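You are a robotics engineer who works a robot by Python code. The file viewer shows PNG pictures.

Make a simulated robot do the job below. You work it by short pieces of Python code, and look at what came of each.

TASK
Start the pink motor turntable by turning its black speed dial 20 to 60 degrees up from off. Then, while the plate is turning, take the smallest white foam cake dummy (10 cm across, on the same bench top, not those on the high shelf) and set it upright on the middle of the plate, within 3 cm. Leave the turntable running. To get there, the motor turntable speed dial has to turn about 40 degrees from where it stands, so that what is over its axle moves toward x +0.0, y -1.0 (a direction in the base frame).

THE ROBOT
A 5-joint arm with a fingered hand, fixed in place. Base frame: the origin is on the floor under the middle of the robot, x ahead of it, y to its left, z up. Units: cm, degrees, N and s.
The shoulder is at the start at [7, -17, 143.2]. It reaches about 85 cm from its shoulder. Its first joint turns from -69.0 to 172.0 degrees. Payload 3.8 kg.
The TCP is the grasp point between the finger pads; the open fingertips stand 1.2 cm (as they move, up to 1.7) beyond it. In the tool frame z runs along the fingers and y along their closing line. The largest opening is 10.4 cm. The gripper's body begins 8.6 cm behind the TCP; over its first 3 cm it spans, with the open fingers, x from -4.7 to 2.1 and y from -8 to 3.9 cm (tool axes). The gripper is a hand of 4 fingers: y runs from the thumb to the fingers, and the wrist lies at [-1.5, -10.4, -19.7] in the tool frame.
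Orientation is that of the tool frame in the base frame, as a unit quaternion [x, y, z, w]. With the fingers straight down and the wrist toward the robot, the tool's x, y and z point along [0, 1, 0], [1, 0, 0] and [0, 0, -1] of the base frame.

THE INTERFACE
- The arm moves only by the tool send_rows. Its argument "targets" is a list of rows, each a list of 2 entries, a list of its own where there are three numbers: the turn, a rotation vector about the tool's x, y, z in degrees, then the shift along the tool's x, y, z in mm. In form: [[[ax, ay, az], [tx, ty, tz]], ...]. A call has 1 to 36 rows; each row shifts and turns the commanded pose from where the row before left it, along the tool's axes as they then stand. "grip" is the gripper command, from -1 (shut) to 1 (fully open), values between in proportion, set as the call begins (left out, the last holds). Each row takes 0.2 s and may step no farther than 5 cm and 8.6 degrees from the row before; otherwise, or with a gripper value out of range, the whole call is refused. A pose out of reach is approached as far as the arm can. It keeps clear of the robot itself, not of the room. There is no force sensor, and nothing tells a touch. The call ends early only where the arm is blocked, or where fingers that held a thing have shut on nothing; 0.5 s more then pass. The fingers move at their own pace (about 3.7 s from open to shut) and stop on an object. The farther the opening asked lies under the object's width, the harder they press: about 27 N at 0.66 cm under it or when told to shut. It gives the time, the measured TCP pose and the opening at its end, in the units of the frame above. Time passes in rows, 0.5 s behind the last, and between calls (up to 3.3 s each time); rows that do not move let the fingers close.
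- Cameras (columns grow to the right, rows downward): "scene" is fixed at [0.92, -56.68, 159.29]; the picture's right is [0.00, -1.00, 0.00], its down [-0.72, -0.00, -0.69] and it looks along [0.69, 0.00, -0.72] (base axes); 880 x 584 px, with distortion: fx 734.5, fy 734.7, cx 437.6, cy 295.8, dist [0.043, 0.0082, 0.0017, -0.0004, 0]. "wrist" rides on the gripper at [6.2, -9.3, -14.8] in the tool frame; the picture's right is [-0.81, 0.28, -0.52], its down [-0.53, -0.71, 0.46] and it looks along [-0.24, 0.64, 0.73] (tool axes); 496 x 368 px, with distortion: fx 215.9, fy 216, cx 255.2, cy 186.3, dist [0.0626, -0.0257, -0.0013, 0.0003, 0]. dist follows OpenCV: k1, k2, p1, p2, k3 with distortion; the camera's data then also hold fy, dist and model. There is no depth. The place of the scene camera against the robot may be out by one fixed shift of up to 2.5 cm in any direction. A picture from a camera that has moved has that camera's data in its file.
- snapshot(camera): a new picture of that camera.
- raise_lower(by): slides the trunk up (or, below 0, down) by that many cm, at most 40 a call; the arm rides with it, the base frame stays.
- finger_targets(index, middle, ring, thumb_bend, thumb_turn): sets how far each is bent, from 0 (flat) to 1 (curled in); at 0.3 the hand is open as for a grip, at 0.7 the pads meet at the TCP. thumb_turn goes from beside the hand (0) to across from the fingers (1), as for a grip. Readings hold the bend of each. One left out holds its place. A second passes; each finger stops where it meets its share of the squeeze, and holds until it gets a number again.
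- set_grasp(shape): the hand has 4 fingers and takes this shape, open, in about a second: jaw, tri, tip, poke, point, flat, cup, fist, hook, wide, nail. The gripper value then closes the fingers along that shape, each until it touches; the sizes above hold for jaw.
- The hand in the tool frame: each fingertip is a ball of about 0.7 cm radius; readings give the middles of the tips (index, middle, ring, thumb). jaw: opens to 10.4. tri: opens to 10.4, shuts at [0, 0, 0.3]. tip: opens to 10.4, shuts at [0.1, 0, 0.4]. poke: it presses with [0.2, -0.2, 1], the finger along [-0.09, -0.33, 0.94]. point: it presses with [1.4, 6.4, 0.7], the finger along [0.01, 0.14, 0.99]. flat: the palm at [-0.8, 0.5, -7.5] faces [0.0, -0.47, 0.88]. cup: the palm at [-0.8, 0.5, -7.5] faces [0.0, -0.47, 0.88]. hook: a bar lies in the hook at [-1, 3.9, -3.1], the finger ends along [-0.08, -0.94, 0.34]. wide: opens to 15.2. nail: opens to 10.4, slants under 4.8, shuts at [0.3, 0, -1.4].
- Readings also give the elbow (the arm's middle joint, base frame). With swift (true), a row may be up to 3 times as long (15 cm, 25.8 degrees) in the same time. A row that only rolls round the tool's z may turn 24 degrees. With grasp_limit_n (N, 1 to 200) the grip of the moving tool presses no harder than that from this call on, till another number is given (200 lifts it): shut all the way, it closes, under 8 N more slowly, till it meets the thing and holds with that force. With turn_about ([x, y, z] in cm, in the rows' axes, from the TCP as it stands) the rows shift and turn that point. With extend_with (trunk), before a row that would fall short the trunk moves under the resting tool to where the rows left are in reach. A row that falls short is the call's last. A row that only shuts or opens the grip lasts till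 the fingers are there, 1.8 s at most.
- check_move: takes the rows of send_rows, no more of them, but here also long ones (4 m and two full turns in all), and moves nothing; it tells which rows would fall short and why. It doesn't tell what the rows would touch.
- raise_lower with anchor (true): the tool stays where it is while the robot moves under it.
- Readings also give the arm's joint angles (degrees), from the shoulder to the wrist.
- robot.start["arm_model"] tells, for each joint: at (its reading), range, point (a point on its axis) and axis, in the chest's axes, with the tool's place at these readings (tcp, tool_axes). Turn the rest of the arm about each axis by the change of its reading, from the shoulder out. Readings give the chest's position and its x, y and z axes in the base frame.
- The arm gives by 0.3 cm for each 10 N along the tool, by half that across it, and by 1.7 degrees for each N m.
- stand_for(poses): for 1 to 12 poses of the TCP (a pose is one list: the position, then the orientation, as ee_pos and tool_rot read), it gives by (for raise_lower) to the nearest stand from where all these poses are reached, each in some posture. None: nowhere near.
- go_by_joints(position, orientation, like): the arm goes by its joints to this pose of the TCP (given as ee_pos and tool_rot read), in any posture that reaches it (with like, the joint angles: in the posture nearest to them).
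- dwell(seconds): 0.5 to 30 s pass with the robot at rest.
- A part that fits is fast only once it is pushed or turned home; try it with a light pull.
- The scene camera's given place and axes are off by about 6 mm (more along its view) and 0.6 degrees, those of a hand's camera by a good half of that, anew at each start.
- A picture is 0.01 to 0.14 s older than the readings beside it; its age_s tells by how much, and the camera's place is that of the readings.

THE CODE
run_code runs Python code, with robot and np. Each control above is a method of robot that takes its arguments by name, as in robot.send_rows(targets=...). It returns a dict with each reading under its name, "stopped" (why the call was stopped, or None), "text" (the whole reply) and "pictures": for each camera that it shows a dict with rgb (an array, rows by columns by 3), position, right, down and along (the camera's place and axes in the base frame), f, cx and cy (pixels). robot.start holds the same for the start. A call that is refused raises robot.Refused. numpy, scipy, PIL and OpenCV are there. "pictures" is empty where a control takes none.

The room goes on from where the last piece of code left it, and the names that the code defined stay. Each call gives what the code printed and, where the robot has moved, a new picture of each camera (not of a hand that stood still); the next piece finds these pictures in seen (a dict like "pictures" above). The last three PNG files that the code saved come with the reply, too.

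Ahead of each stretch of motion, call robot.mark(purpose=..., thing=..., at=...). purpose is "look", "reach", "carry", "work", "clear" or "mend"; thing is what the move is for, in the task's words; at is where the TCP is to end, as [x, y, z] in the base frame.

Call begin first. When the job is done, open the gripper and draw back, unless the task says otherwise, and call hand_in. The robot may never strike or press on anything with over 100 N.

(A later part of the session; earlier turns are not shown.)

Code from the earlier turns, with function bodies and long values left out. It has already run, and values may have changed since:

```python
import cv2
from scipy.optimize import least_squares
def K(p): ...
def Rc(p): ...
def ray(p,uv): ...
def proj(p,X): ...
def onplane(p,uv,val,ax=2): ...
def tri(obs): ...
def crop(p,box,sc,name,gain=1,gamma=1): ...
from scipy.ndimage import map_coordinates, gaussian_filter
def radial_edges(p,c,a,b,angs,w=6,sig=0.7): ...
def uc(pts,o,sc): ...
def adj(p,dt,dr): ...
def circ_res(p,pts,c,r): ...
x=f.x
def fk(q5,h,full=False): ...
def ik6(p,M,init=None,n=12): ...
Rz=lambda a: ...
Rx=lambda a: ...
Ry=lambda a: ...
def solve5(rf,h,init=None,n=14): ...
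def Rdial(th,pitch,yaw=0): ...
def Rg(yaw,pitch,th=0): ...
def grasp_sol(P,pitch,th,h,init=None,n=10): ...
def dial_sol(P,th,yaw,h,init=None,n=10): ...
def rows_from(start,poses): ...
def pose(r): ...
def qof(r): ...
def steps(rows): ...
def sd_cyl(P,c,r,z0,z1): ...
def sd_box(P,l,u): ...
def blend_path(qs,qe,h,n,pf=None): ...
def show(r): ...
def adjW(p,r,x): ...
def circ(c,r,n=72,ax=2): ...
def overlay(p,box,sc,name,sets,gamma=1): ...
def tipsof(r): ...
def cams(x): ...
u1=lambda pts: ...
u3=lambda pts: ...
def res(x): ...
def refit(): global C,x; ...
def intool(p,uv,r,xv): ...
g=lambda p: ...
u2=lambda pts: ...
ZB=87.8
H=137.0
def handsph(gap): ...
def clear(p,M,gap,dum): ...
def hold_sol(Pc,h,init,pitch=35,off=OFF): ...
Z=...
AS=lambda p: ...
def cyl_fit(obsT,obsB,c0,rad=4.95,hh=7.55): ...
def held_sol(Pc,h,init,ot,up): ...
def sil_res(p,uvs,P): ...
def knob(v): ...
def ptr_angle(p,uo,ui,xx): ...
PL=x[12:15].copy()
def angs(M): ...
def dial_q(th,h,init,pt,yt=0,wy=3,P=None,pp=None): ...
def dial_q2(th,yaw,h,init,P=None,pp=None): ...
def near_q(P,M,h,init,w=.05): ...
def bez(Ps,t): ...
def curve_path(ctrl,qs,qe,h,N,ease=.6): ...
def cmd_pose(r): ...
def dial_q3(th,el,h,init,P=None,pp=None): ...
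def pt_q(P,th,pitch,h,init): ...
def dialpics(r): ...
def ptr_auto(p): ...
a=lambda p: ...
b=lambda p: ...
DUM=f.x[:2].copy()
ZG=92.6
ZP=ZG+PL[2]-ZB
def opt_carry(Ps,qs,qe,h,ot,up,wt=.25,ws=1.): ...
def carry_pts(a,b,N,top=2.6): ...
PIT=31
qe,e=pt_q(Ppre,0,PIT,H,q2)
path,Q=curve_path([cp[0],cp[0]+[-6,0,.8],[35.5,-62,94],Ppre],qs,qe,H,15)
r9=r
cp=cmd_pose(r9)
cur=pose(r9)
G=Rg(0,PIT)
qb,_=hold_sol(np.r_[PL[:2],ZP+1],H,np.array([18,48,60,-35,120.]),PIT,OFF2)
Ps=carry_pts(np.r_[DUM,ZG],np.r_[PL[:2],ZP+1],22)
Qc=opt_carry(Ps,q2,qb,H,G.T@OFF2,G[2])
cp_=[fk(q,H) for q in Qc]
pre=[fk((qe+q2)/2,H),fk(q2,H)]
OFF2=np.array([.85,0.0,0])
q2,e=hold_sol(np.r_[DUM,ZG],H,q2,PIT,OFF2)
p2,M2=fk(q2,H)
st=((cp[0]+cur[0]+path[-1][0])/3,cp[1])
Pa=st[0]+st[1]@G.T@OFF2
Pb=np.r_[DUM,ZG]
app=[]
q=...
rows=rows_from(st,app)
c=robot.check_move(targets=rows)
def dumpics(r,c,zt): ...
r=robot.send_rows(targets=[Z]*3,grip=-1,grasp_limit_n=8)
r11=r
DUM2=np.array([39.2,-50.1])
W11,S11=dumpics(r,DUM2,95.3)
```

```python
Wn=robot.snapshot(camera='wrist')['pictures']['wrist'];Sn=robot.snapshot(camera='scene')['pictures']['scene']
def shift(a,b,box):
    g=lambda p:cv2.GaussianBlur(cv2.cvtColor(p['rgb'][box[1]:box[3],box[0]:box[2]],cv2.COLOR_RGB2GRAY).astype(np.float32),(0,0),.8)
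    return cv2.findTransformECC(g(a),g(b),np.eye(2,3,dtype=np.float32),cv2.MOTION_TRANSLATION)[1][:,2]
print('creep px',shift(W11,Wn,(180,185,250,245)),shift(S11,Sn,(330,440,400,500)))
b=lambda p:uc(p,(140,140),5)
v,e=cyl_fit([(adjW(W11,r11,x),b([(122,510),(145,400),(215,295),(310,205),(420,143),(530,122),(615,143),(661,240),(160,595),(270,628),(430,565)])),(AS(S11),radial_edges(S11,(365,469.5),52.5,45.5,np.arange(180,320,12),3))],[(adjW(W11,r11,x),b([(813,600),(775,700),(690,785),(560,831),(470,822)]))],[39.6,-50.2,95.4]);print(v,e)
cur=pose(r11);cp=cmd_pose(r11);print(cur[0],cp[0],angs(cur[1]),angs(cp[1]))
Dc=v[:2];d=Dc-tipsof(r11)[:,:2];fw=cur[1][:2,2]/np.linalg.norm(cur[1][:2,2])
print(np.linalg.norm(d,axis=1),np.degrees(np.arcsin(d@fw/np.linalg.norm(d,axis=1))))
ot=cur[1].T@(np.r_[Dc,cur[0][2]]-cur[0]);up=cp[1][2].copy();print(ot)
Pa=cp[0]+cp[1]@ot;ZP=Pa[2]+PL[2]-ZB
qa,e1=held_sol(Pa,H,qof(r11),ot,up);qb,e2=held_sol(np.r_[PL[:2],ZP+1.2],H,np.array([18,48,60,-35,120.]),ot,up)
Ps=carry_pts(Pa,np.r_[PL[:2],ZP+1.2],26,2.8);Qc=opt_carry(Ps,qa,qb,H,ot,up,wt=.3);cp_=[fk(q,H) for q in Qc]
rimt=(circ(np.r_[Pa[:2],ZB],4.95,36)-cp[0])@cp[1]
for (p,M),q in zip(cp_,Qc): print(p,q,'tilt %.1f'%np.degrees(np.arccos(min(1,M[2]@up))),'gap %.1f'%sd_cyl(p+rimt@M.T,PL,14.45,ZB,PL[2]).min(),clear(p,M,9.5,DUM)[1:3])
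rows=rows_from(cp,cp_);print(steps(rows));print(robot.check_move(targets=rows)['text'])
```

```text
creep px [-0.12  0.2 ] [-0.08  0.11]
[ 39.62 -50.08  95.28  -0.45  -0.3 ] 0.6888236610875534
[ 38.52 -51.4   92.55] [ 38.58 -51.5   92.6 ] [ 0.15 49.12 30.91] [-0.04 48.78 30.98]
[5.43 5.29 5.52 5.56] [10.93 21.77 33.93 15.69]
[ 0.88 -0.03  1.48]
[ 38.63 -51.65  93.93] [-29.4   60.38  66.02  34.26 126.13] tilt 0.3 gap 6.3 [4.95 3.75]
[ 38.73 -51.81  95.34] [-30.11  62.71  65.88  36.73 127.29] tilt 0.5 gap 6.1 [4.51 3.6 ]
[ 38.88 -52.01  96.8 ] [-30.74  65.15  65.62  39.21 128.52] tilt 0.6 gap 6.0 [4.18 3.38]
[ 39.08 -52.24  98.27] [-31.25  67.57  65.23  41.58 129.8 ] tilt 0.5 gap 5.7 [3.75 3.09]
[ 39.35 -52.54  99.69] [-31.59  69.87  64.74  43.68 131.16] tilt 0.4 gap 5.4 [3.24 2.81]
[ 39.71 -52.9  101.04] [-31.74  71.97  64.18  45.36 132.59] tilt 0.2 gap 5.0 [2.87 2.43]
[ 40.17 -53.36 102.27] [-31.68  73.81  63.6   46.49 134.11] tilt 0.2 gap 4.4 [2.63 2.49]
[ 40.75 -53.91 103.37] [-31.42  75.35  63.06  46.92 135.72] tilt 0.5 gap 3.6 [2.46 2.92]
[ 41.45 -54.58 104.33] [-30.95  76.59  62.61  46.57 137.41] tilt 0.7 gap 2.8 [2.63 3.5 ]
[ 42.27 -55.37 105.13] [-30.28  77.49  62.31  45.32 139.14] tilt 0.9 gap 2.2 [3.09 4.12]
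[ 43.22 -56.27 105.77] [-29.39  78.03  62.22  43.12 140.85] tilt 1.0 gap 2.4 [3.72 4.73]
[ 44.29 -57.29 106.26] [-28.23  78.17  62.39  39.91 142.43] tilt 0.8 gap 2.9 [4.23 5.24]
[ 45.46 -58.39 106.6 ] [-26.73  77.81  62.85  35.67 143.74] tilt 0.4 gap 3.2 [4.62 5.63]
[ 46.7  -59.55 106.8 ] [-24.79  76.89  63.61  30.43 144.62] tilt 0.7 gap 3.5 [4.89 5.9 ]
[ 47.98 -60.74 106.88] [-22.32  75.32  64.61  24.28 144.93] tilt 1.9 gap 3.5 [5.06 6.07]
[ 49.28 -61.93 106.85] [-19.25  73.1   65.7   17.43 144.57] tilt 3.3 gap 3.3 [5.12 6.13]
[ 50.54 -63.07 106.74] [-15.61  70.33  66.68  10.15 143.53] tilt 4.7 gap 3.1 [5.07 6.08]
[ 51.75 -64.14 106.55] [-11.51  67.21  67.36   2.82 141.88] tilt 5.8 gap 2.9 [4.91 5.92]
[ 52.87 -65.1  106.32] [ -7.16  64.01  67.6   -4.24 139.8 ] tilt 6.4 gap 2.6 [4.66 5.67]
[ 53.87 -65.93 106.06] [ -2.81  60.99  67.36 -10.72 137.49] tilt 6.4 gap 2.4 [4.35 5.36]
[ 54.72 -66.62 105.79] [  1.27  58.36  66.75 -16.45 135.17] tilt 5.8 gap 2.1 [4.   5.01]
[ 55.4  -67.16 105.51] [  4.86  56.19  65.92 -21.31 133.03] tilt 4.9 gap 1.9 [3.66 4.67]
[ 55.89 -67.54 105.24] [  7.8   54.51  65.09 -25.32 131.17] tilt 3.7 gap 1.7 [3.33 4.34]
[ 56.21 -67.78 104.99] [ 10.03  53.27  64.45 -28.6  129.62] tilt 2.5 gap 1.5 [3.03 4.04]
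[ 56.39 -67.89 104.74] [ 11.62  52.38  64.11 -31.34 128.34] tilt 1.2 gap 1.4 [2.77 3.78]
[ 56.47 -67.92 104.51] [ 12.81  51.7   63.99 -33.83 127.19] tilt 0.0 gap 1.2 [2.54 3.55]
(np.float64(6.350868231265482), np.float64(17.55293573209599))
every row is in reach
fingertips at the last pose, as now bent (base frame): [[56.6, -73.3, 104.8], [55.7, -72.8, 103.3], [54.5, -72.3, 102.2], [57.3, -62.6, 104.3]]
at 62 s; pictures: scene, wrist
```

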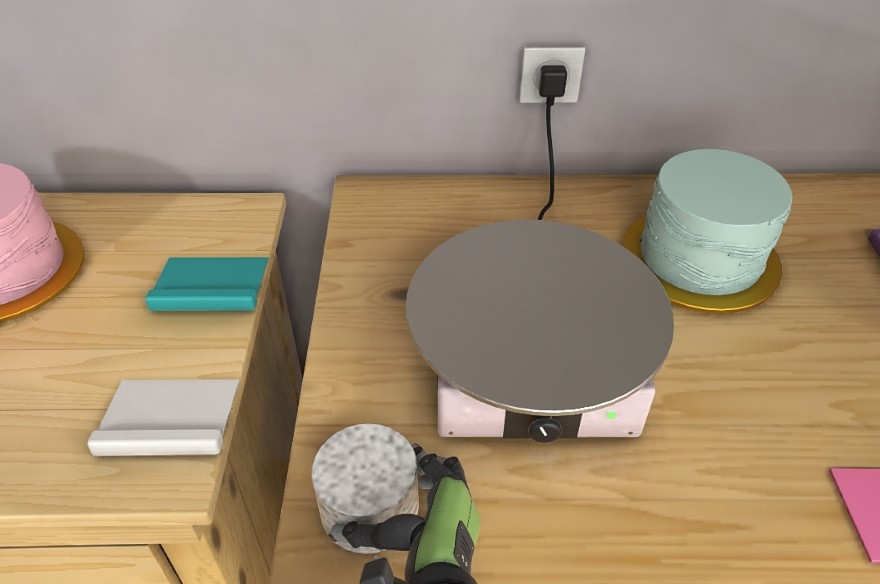

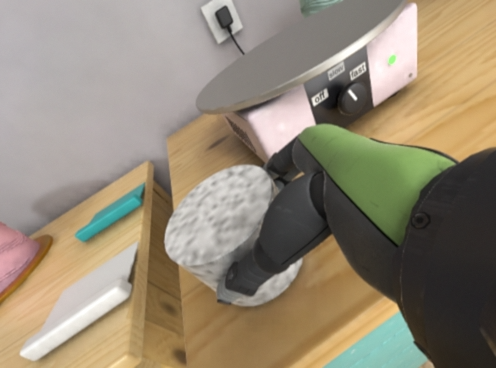

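```python
robot.mark(purpose='carry',thing='smallest white foam cake dummy',at=[float(v) for v in cp_[-1][0]-[0,0,1.2]])
r=robot.send_rows(targets=rows);show(r);r12=r
p,M=pose(r);d=p+M@ot;print(d,angs(M))
W12,S12=dumpics(r,d,d[2]+95.28-92.55)
print('shift in hand px',shift(W11,W12,(180,185,250,245)))
```

```text
time_s: 67.4
ee_pos: [56.47, -68.06, 104.64]
tool_rot: [0.869, -0.053, 0.491, 0.03]
finger_gap: 9.2
shape: jaw
bend: [0.34, 0.38, 0.4, 0.34, 0.98]
fingertips: [[0.6, 5.18, 0.56], [-1.07, 4.78, 0.35], [-2.61, 4.55, -0.02], [-0.08, -5.53, 0.32]]
joint angles: [12.5, 52.0, 0.0, 64.5, 0.0, -34.3, 127.6]
elbow: [14.59, -43.48, 117.42]
joints allow a turn about the tool's z of: [0.0, 0.0]
trunk travel left (down, up): [-82.2, 11.8]
chest position: [0.09, 0.08, 136.92]
chest axes: [[1.0, 0.0, -0.0002], [0.0, 1.0, 0.0003], [0.0002, -0.0003, 1.0]]
stopped None
[ 58.18 -68.24 104.63] [-0.01 -6.98 31.07]
shift in hand px [0.04 1.93]
at 67 s; pictures: scene, wrist, c1.png, c2.png
```

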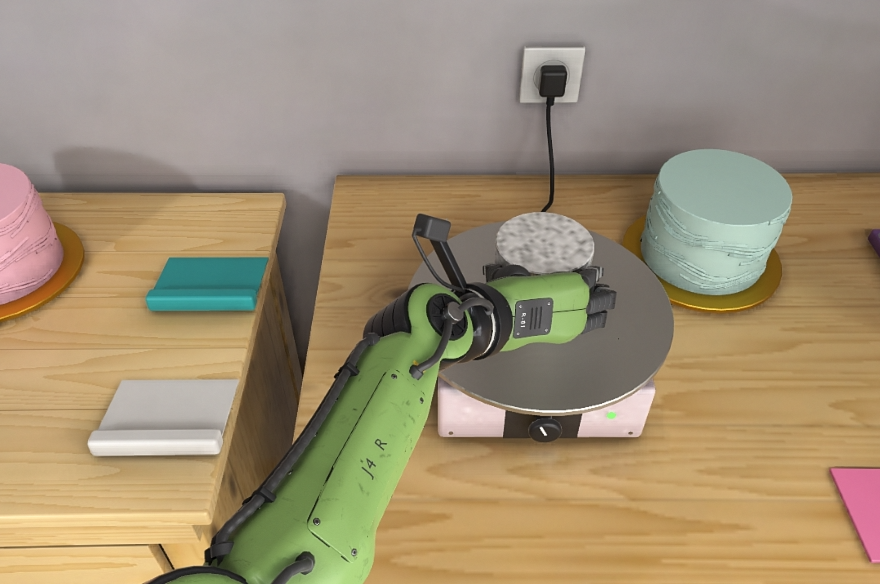

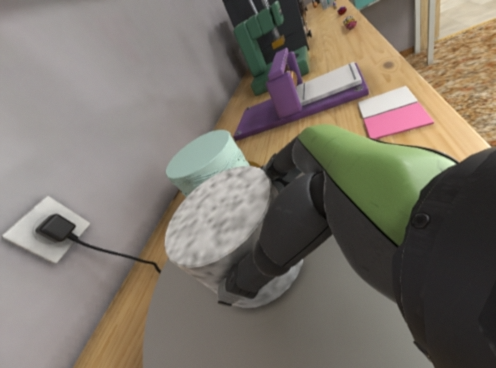

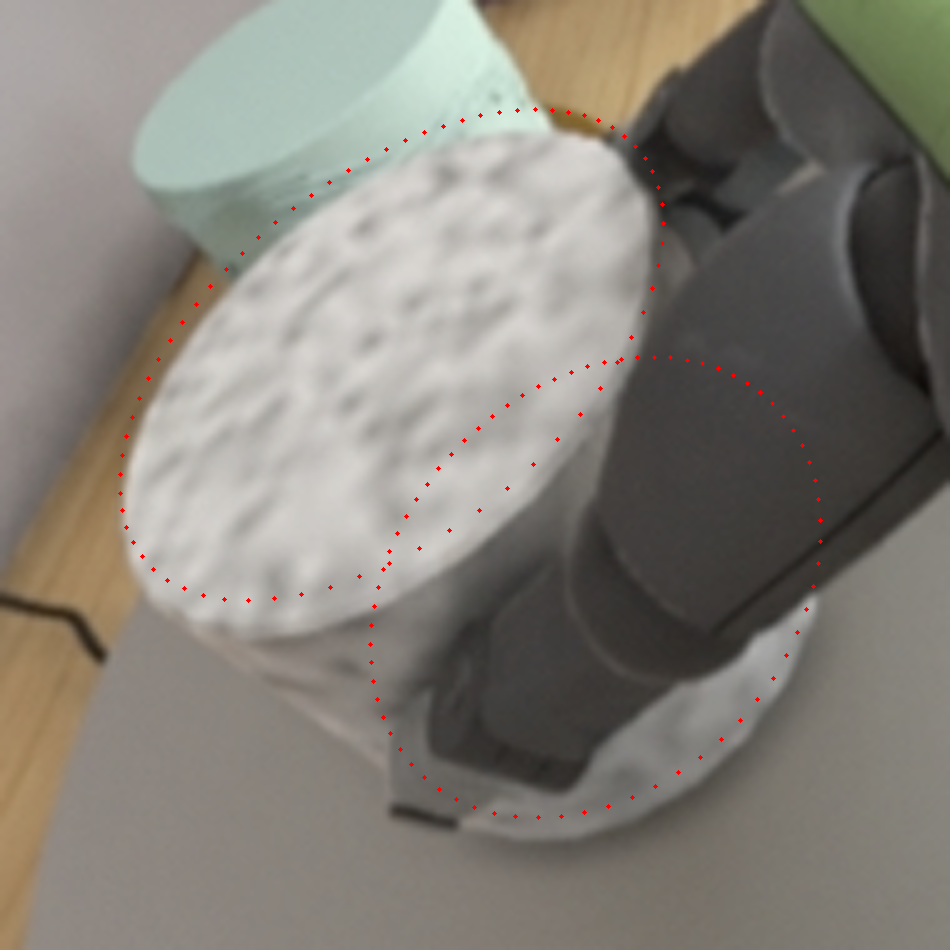

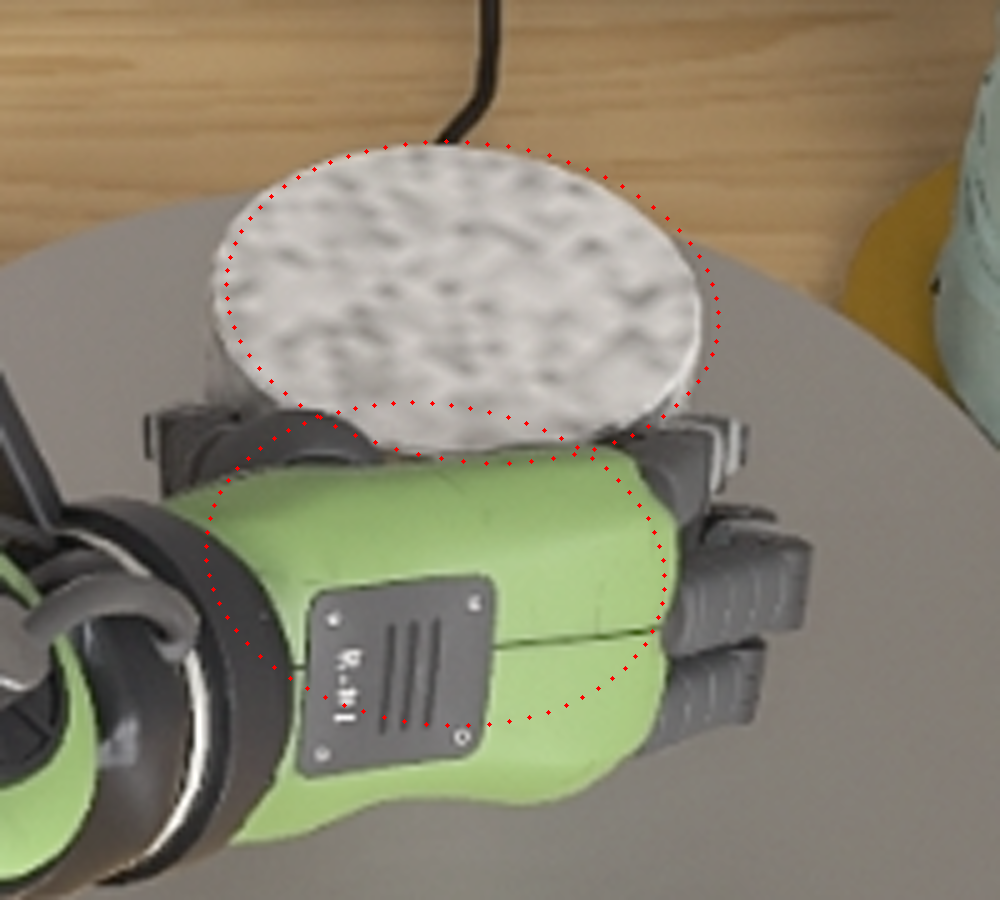

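```python
u=proj(AS(S12),np.r_[d[:2],d[2]+95.28-92.55-3])[0].astype(int);a=lambda p:uc(p,(u[0]-90,u[1]-80),5)
v,e=cyl_fit([(adjW(W12,r12,x),b([(124,520),(150,400),(225,290),(320,208),(430,150),(530,132),(612,150),(655,240),(165,608),(265,638),(420,585),(540,485)])),(AS(S12),a([(213,285),(245,212),(330,160),(430,144),(550,165),(650,222),(702,315),(670,395),(245,375)]))],[(adjW(W12,r12,x),b([(817,605),(780,705),(690,795),(550,841),(465,830)]))],[58.2,-68,107.2]);print(v,e)
gap=v[2]-7.52-PL[2];print('gap',gap)
cp=cmd_pose(r12);Pa=cp[0]+cp[1]@ot;dv=np.r_[PL[:2]-v[:2],-np.clip(gap+.03,1.0,1.35)];print(dv)
low=[];q=qof(r12)
for t in (.35,.65,.87,1): q,e=held_sol(Pa+dv*t,H,q,ot,up);low.append(fk(q,H))
rows=rows_from(cp,low);c=robot.check_move(targets=rows);print(steps(rows),c['text'])
if 'every row is in reach' in c and np.abs(dv[:2]).max()<.8:
    r=robot.send_rows(targets=rows);show(r);r13=r
    W13,S13=dumpics(r,PL,PL[2]+7.52);print('shift in hand px',shift(W12,W13,(180,185,250,245)))
```

```text
[ 58.3  -67.91 107.11  -0.34   0.41] 0.7072866259187314
gap 1.0771795866749585
[-0.11 -0.18 -1.11]
(np.float64(0.2851267388822774), np.float64(3.9494870581149706)) every row is in reach
fingertips at the last pose, as now bent (base frame): [[56.4, -73.5, 103.7], [55.6, -73.0, 102.2], [54.5, -72.6, 101.1], [57.1, -62.9, 103.2]]
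time_s: 71.4
ee_pos: [56.36, -68.11, 103.45]
tool_rot: [0.869, -0.045, 0.493, 0.025]
finger_gap: 9.13
shape: jaw
bend: [0.34, 0.38, 0.4, 0.34, 0.98]
fingertips: [[0.67, 5.25, 0.45], [-1.06, 4.89, 0.38], [-2.61, 4.55, -0.02], [-0.09, -5.32, 0.33]]
joint angles: [12.9, 51.1, 0.0, 61.6, 0.0, -30.8, 126.5]
elbow: [14.88, -43.2, 116.92]
joints allow a turn about the tool's z of: [0.0, 0.0]
trunk travel left (down, up): [-82.2, 11.8]
chest position: [0.05, 0.09, 136.93]
chest axes: [[1.0, 0.0, 0.0002], [0.0, 1.0, 0.0002], [-0.0002, -0.0002, 1.0]]
stopped None
shift in hand px [ 0.39 -2.05]
at 72 s; pictures: scene, wrist, c1.png, c2.png
```

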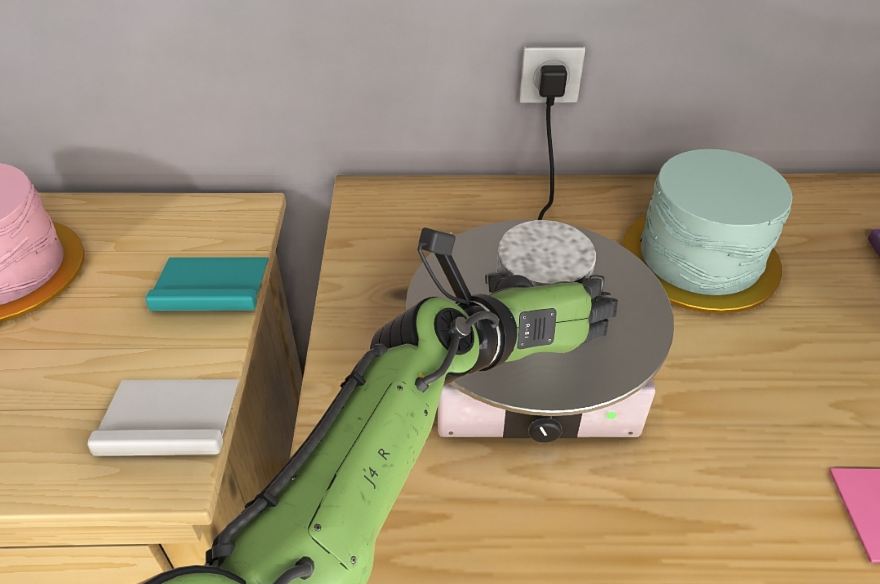

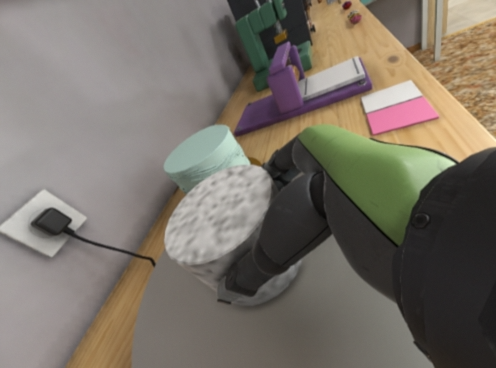

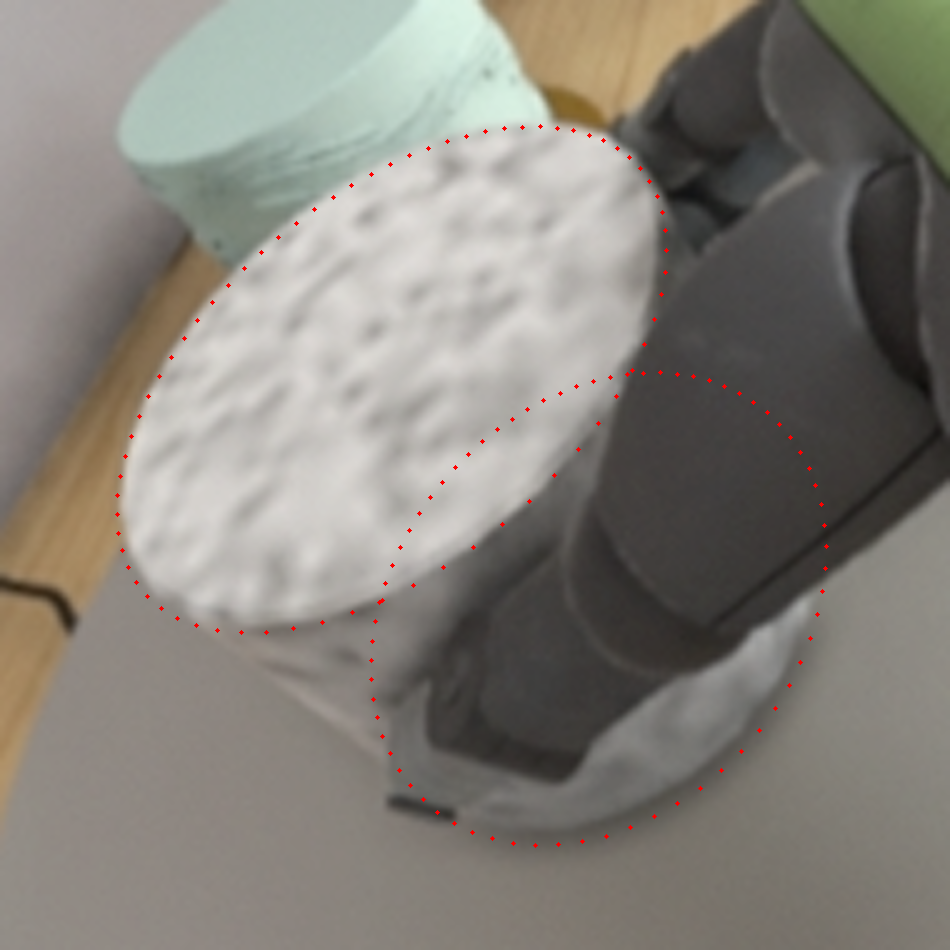

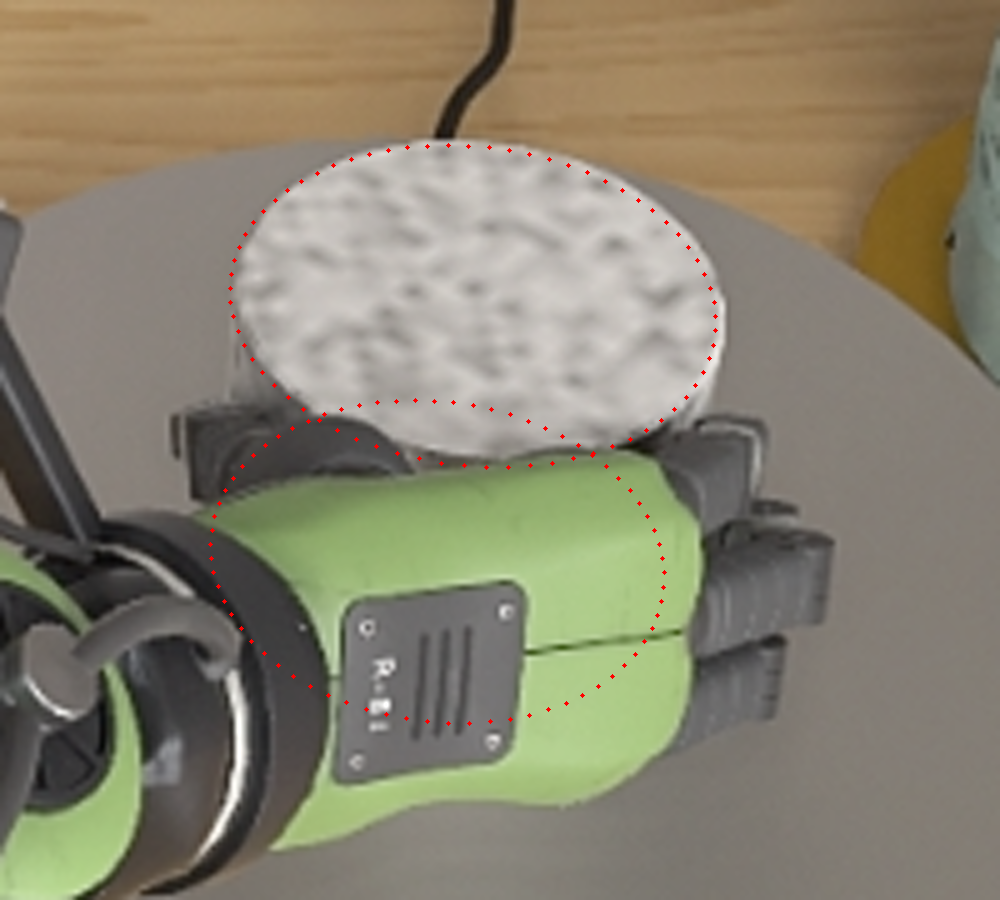

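```python
st=low[-1];qs=q.copy();fw=st[1][:,2]*[1,1,0];fw/=np.linalg.norm(fw)
Pe=np.array([40.,-63.,105.5]);qe=least_squares(lambda v:np.r_[10*(fk(v,H)[0]-Pe),.1*(v-np.array([-18,62,68,5,132.]))],qs).x
path,Q=curve_path([st[0],st[0]-6*fw+[0,0,1.2],Pe+[4,-1.5,0],Pe],qs,qe,H,13,.7)
for (p,M),q_ in zip(path,Q):
    T=p+np.array([[.6,5.5,.35],[-1.1,5.9,.4],[-2.8,5.9,0],[0,-5.9,.2],[0,-5.25,-2]])@M.T
    print(p,q_,angs(M),np.linalg.norm(T[:,:2]-PL[:2],axis=1),clear(p,M,10.4,DUM)[1].round(1))
rows=rows_from(st,path);c=robot.check_move(targets=rows);print(steps(rows),c['text'])
ok='every row is in reach' in c and min(clear(p,M,10.4,DUM)[1] for p,M in path)>1.2 and steps(rows)[0]<8.5
if ok:
    robot.mark(purpose='clear',thing='smallest white foam cake dummy',at=[float(v) for v in Pe])
    r=robot.send_rows(targets=[Z],grip=1);print(r['finger_gap'],r['fingertips'],r['stopped'])
    if r['finger_gap']>9.6:
        r=robot.send_rows(targets=rows);show(r);r14=r
        W14,S14=dumpics(r,PL,PL[2]+7.52)
```

```text
[ 55.67 -68.19 103.5 ] [ 11.38  52.04  63.29 -32.21 126.12] [-1.33 -5.69 32.59] [6.14 6.85 7.47 6.01 6.45] 1.8
[ 54.67 -68.04 103.7 ] [  8.52  53.67  66.75 -34.93 125.93] [-3.4  -5.2  35.12] [6.43 7.3  8.11 6.53 7.2 ] 2.3
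[ 53.35 -67.78 103.94] [  4.79  55.88  71.1  -38.45 125.75] [-6.05 -4.44 38.46] [6.93 7.99 9.01 7.45 8.32] 2.9
[ 51.79 -67.39 104.22] [  0.39  58.61  75.99 -42.59 125.68] [-9.13 -3.38 42.41] [ 7.69  8.91 10.15  8.77  9.76] 3.6
[ 50.08 -66.88 104.5 ] [ -4.46  61.77  81.09 -47.18 125.72] [-12.45  -1.99  46.8 ] [ 8.68 10.04 11.45 10.4  11.45] 3.7
[ 48.3  -66.28 104.76] [ -9.52  65.2   86.12 -52.05 125.85] [-15.87  -0.31  51.41] [ 9.86 11.32 12.86 12.24 13.28] 3.6
[ 46.54 -65.63 105.  ] [-14.5   68.71  90.81 -57.   125.97] [-19.25   1.62  56.04] [11.13 12.65 14.29 14.16 15.15] 3.5
[ 44.88 -64.98 105.19] [-19.14  72.05  94.96 -61.79 125.94] [-22.43   3.73  60.46] [12.4  13.94 15.64 16.02 16.95] 3.7
[ 43.4  -64.37 105.34] [-23.25  75.05  98.43 -66.11 125.72] [-25.27   5.95  64.45] [13.58 15.13 16.85 17.74 18.58] 4.4
[ 42.14 -63.85 105.43] [-26.76  77.61 101.19 -69.7  125.35] [-27.66   8.17  67.84] [14.59 16.13 17.86 19.22 19.99] 5.4
[ 41.14 -63.45 105.48] [-29.62  79.7  103.24 -72.45 124.98] [-29.54  10.23  70.53] [15.39 16.91 18.64 20.43 21.13] 6.3
[ 40.43 -63.16 105.5 ] [-31.78  81.28 104.63 -74.34 124.67] [-30.89  11.92  72.47] [15.96 17.46 19.18 21.3  21.95] 7.0
[ 40.  -63.  105.5] [-33.13  82.26 105.43 -75.43 124.49] [-31.69  13.02  73.64] [16.3  17.78 19.49 21.83 22.44] 7.4
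(np.float64(6.073859559165472), np.float64(18.969777142108022)) every row is in reach
fingertips at the last pose, as now bent (base frame): [[41.9, -67.3, 108.0], [40.2, -67.5, 107.6], [38.5, -67.6, 107.5], [38.9, -58.5, 102.5]]
9.9 [[0.64, 5.87, 0.32], [-1.02, 5.97, 0.34], [-2.84, 5.86, 0.04], [0.0, -5.87, 0.16]] None
time_s: 78.2
ee_pos: [40.0, -62.77, 105.44]
tool_rot: [0.951, 0.146, 0.106, 0.253]
finger_gap: 9.9
shape: jaw
bend: [0.3, 0.3, 0.3, 0.34, 0.97]
fingertips: [[0.64, 5.87, 0.32], [-1.02, 5.97, 0.34], [-2.84, 5.86, 0.04], [0.0, -5.87, 0.16]]
joint angles: [-33.0, 82.2, 0.0, 105.9, 0.0, -76.1, 124.4]
elbow: [7.3, -50.78, 131.51]
joints allow a turn about the tool's z of: [10.0, 0.0]
trunk travel left (down, up): [-82.2, 11.8]
chest position: [0.07, 0.08, 136.92]
chest axes: [[1.0, 0.0, 0.0], [0.0, 1.0, 0.0003], [0.0, -0.0003, 1.0]]
stopped None
at 78 s; pictures: scene, wrist, c1.png, c2.png
```

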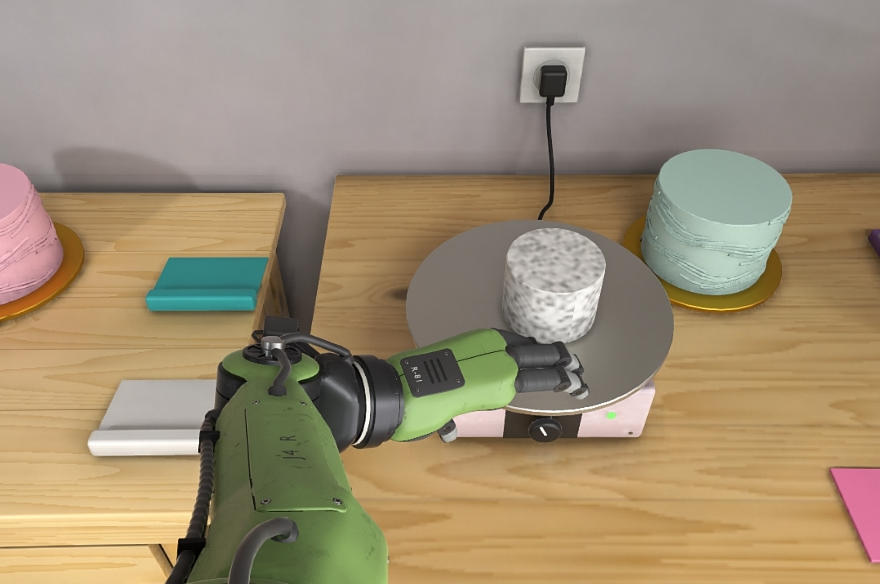

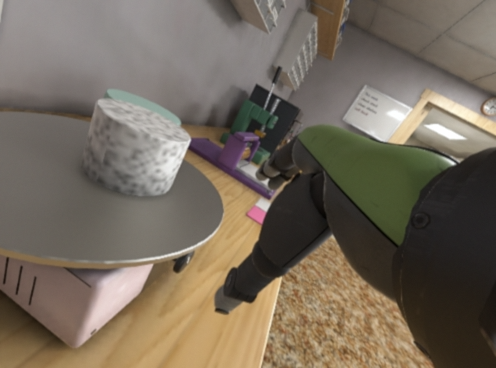

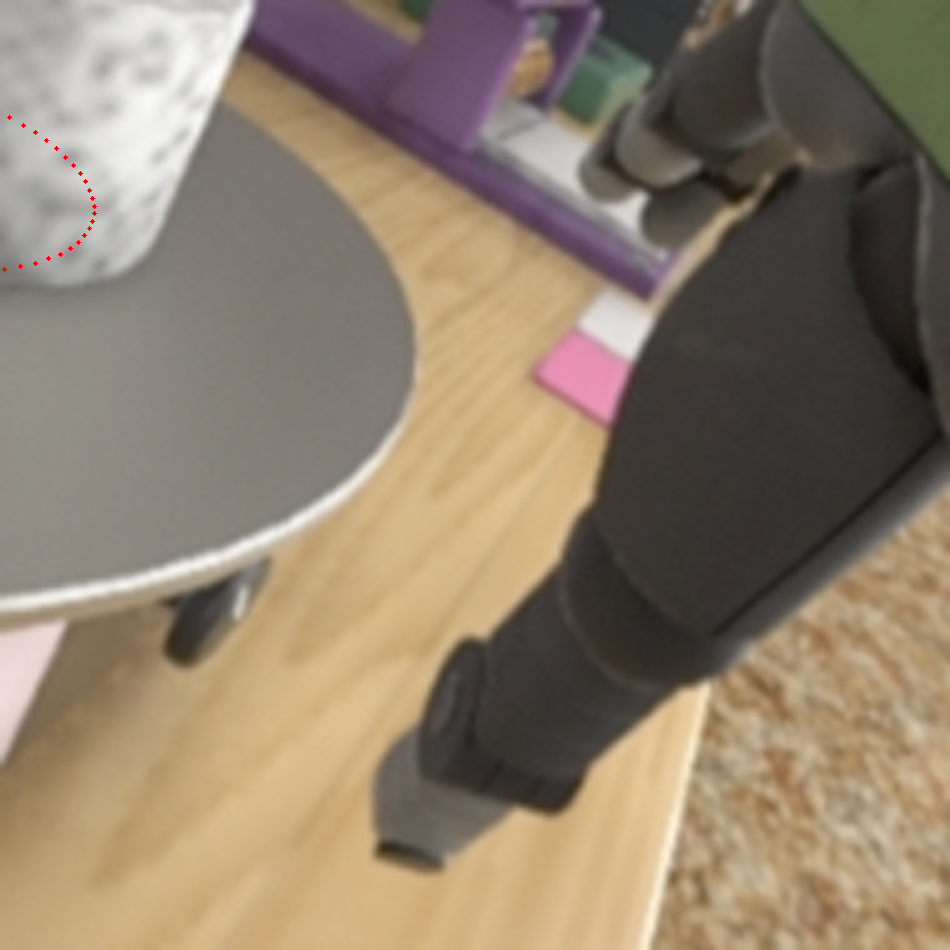

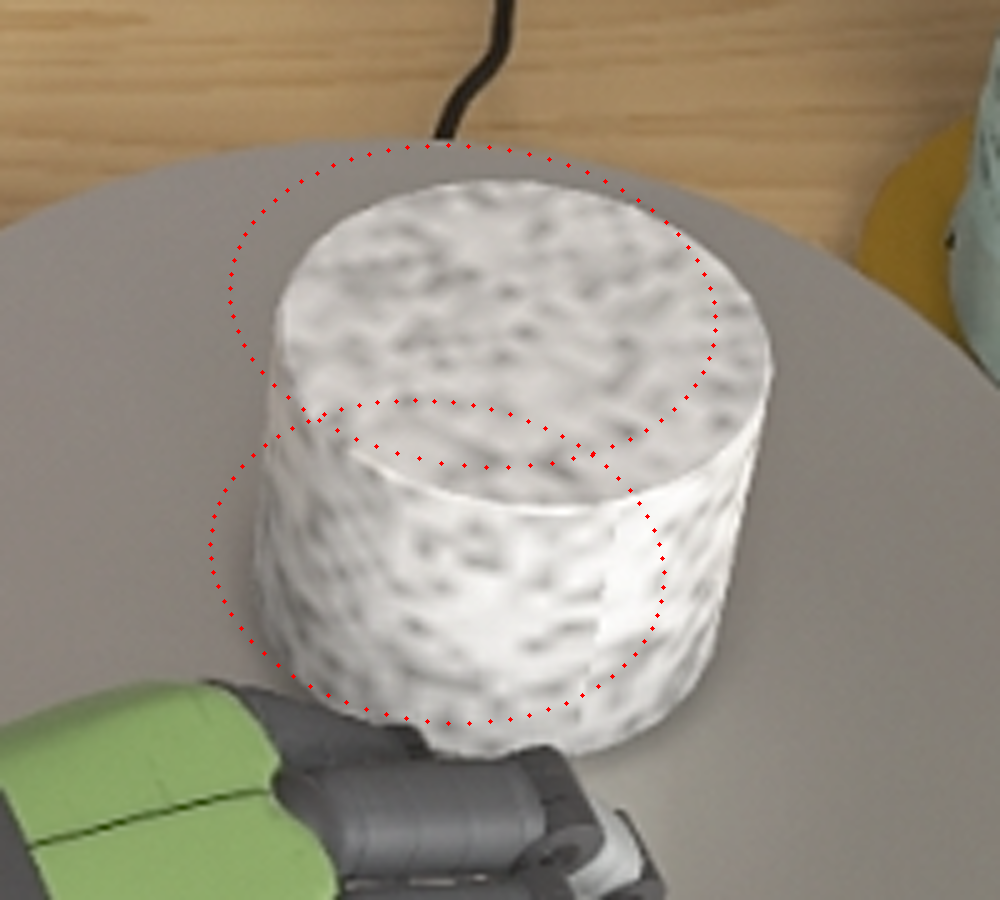

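```python
def fit_on_plate(Sn):
    p=AS(Sn);g=gaussian_filter(p['rgb'][...,2].astype(float),.6);t=np.radians(np.arange(-80,81,8))
    def score(c):
        sc=0
        for z,sg in((PL[2]+7.52,1),(PL[2],-1)):
            for rad,w in((4.8,1),(5.1,-1)):
                u=proj(p,np.c_[c[0]+sg*rad*np.cos(t),c[1]+rad*np.sin(t),np.full(len(t),z)])
                sc+=w*map_coordinates(g,[u[:,1],u[:,0]],order=1).mean()
        return sc
    cs=[PL[:2]+[i,j] for i in np.arange(-3.5,3.6,.1) for j in np.arange(-3.5,3.6,.1)]
    return max(cs,key=score)-PL[:2]
d=fit_on_plate(S14);print(78.2,d,np.linalg.norm(d).round(2),np.degrees(np.arctan2(d[1],d[0])).round())
for k in range(4):
    r=robot.dwell(seconds=.7);Sn=robot.snapshot(camera='scene')['pictures']['scene']
    d=fit_on_plate(Sn);print(r['time_s'],d,np.linalg.norm(d).round(2),np.degrees(np.arctan2(d[1],d[0])).round(),'dial',ptr_auto(AS(Sn))[0])
```

```text
78.2 [-1.2 -0.9] 1.5 -143.0
82.3 [-1.4  0.7] 1.57 153.0 dial -24.6
84.1 [ 0.4 -1.4] 1.46 -74.0 dial -24.5
85.9 [0.8 1.2] 1.44 56.0 dial -24.5
87.7 [-1.5 -0.1] 1.5 -176.0 dial -24.6
at 88 s; pictures: scene, wrist
```

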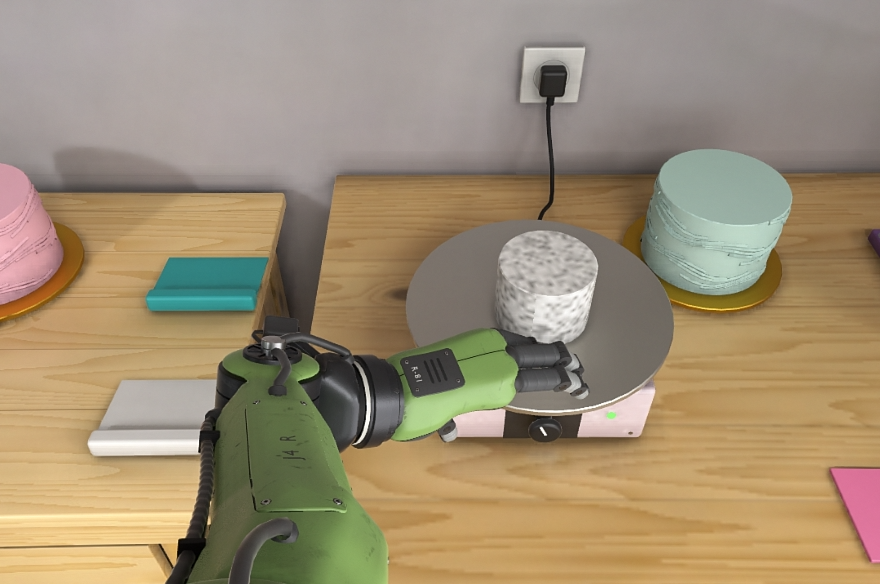

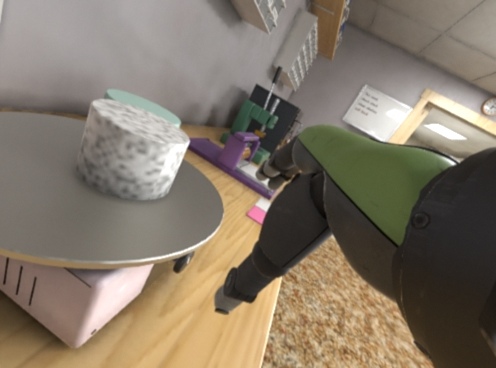

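Request:
hand_in()

```text
Handed in.
```

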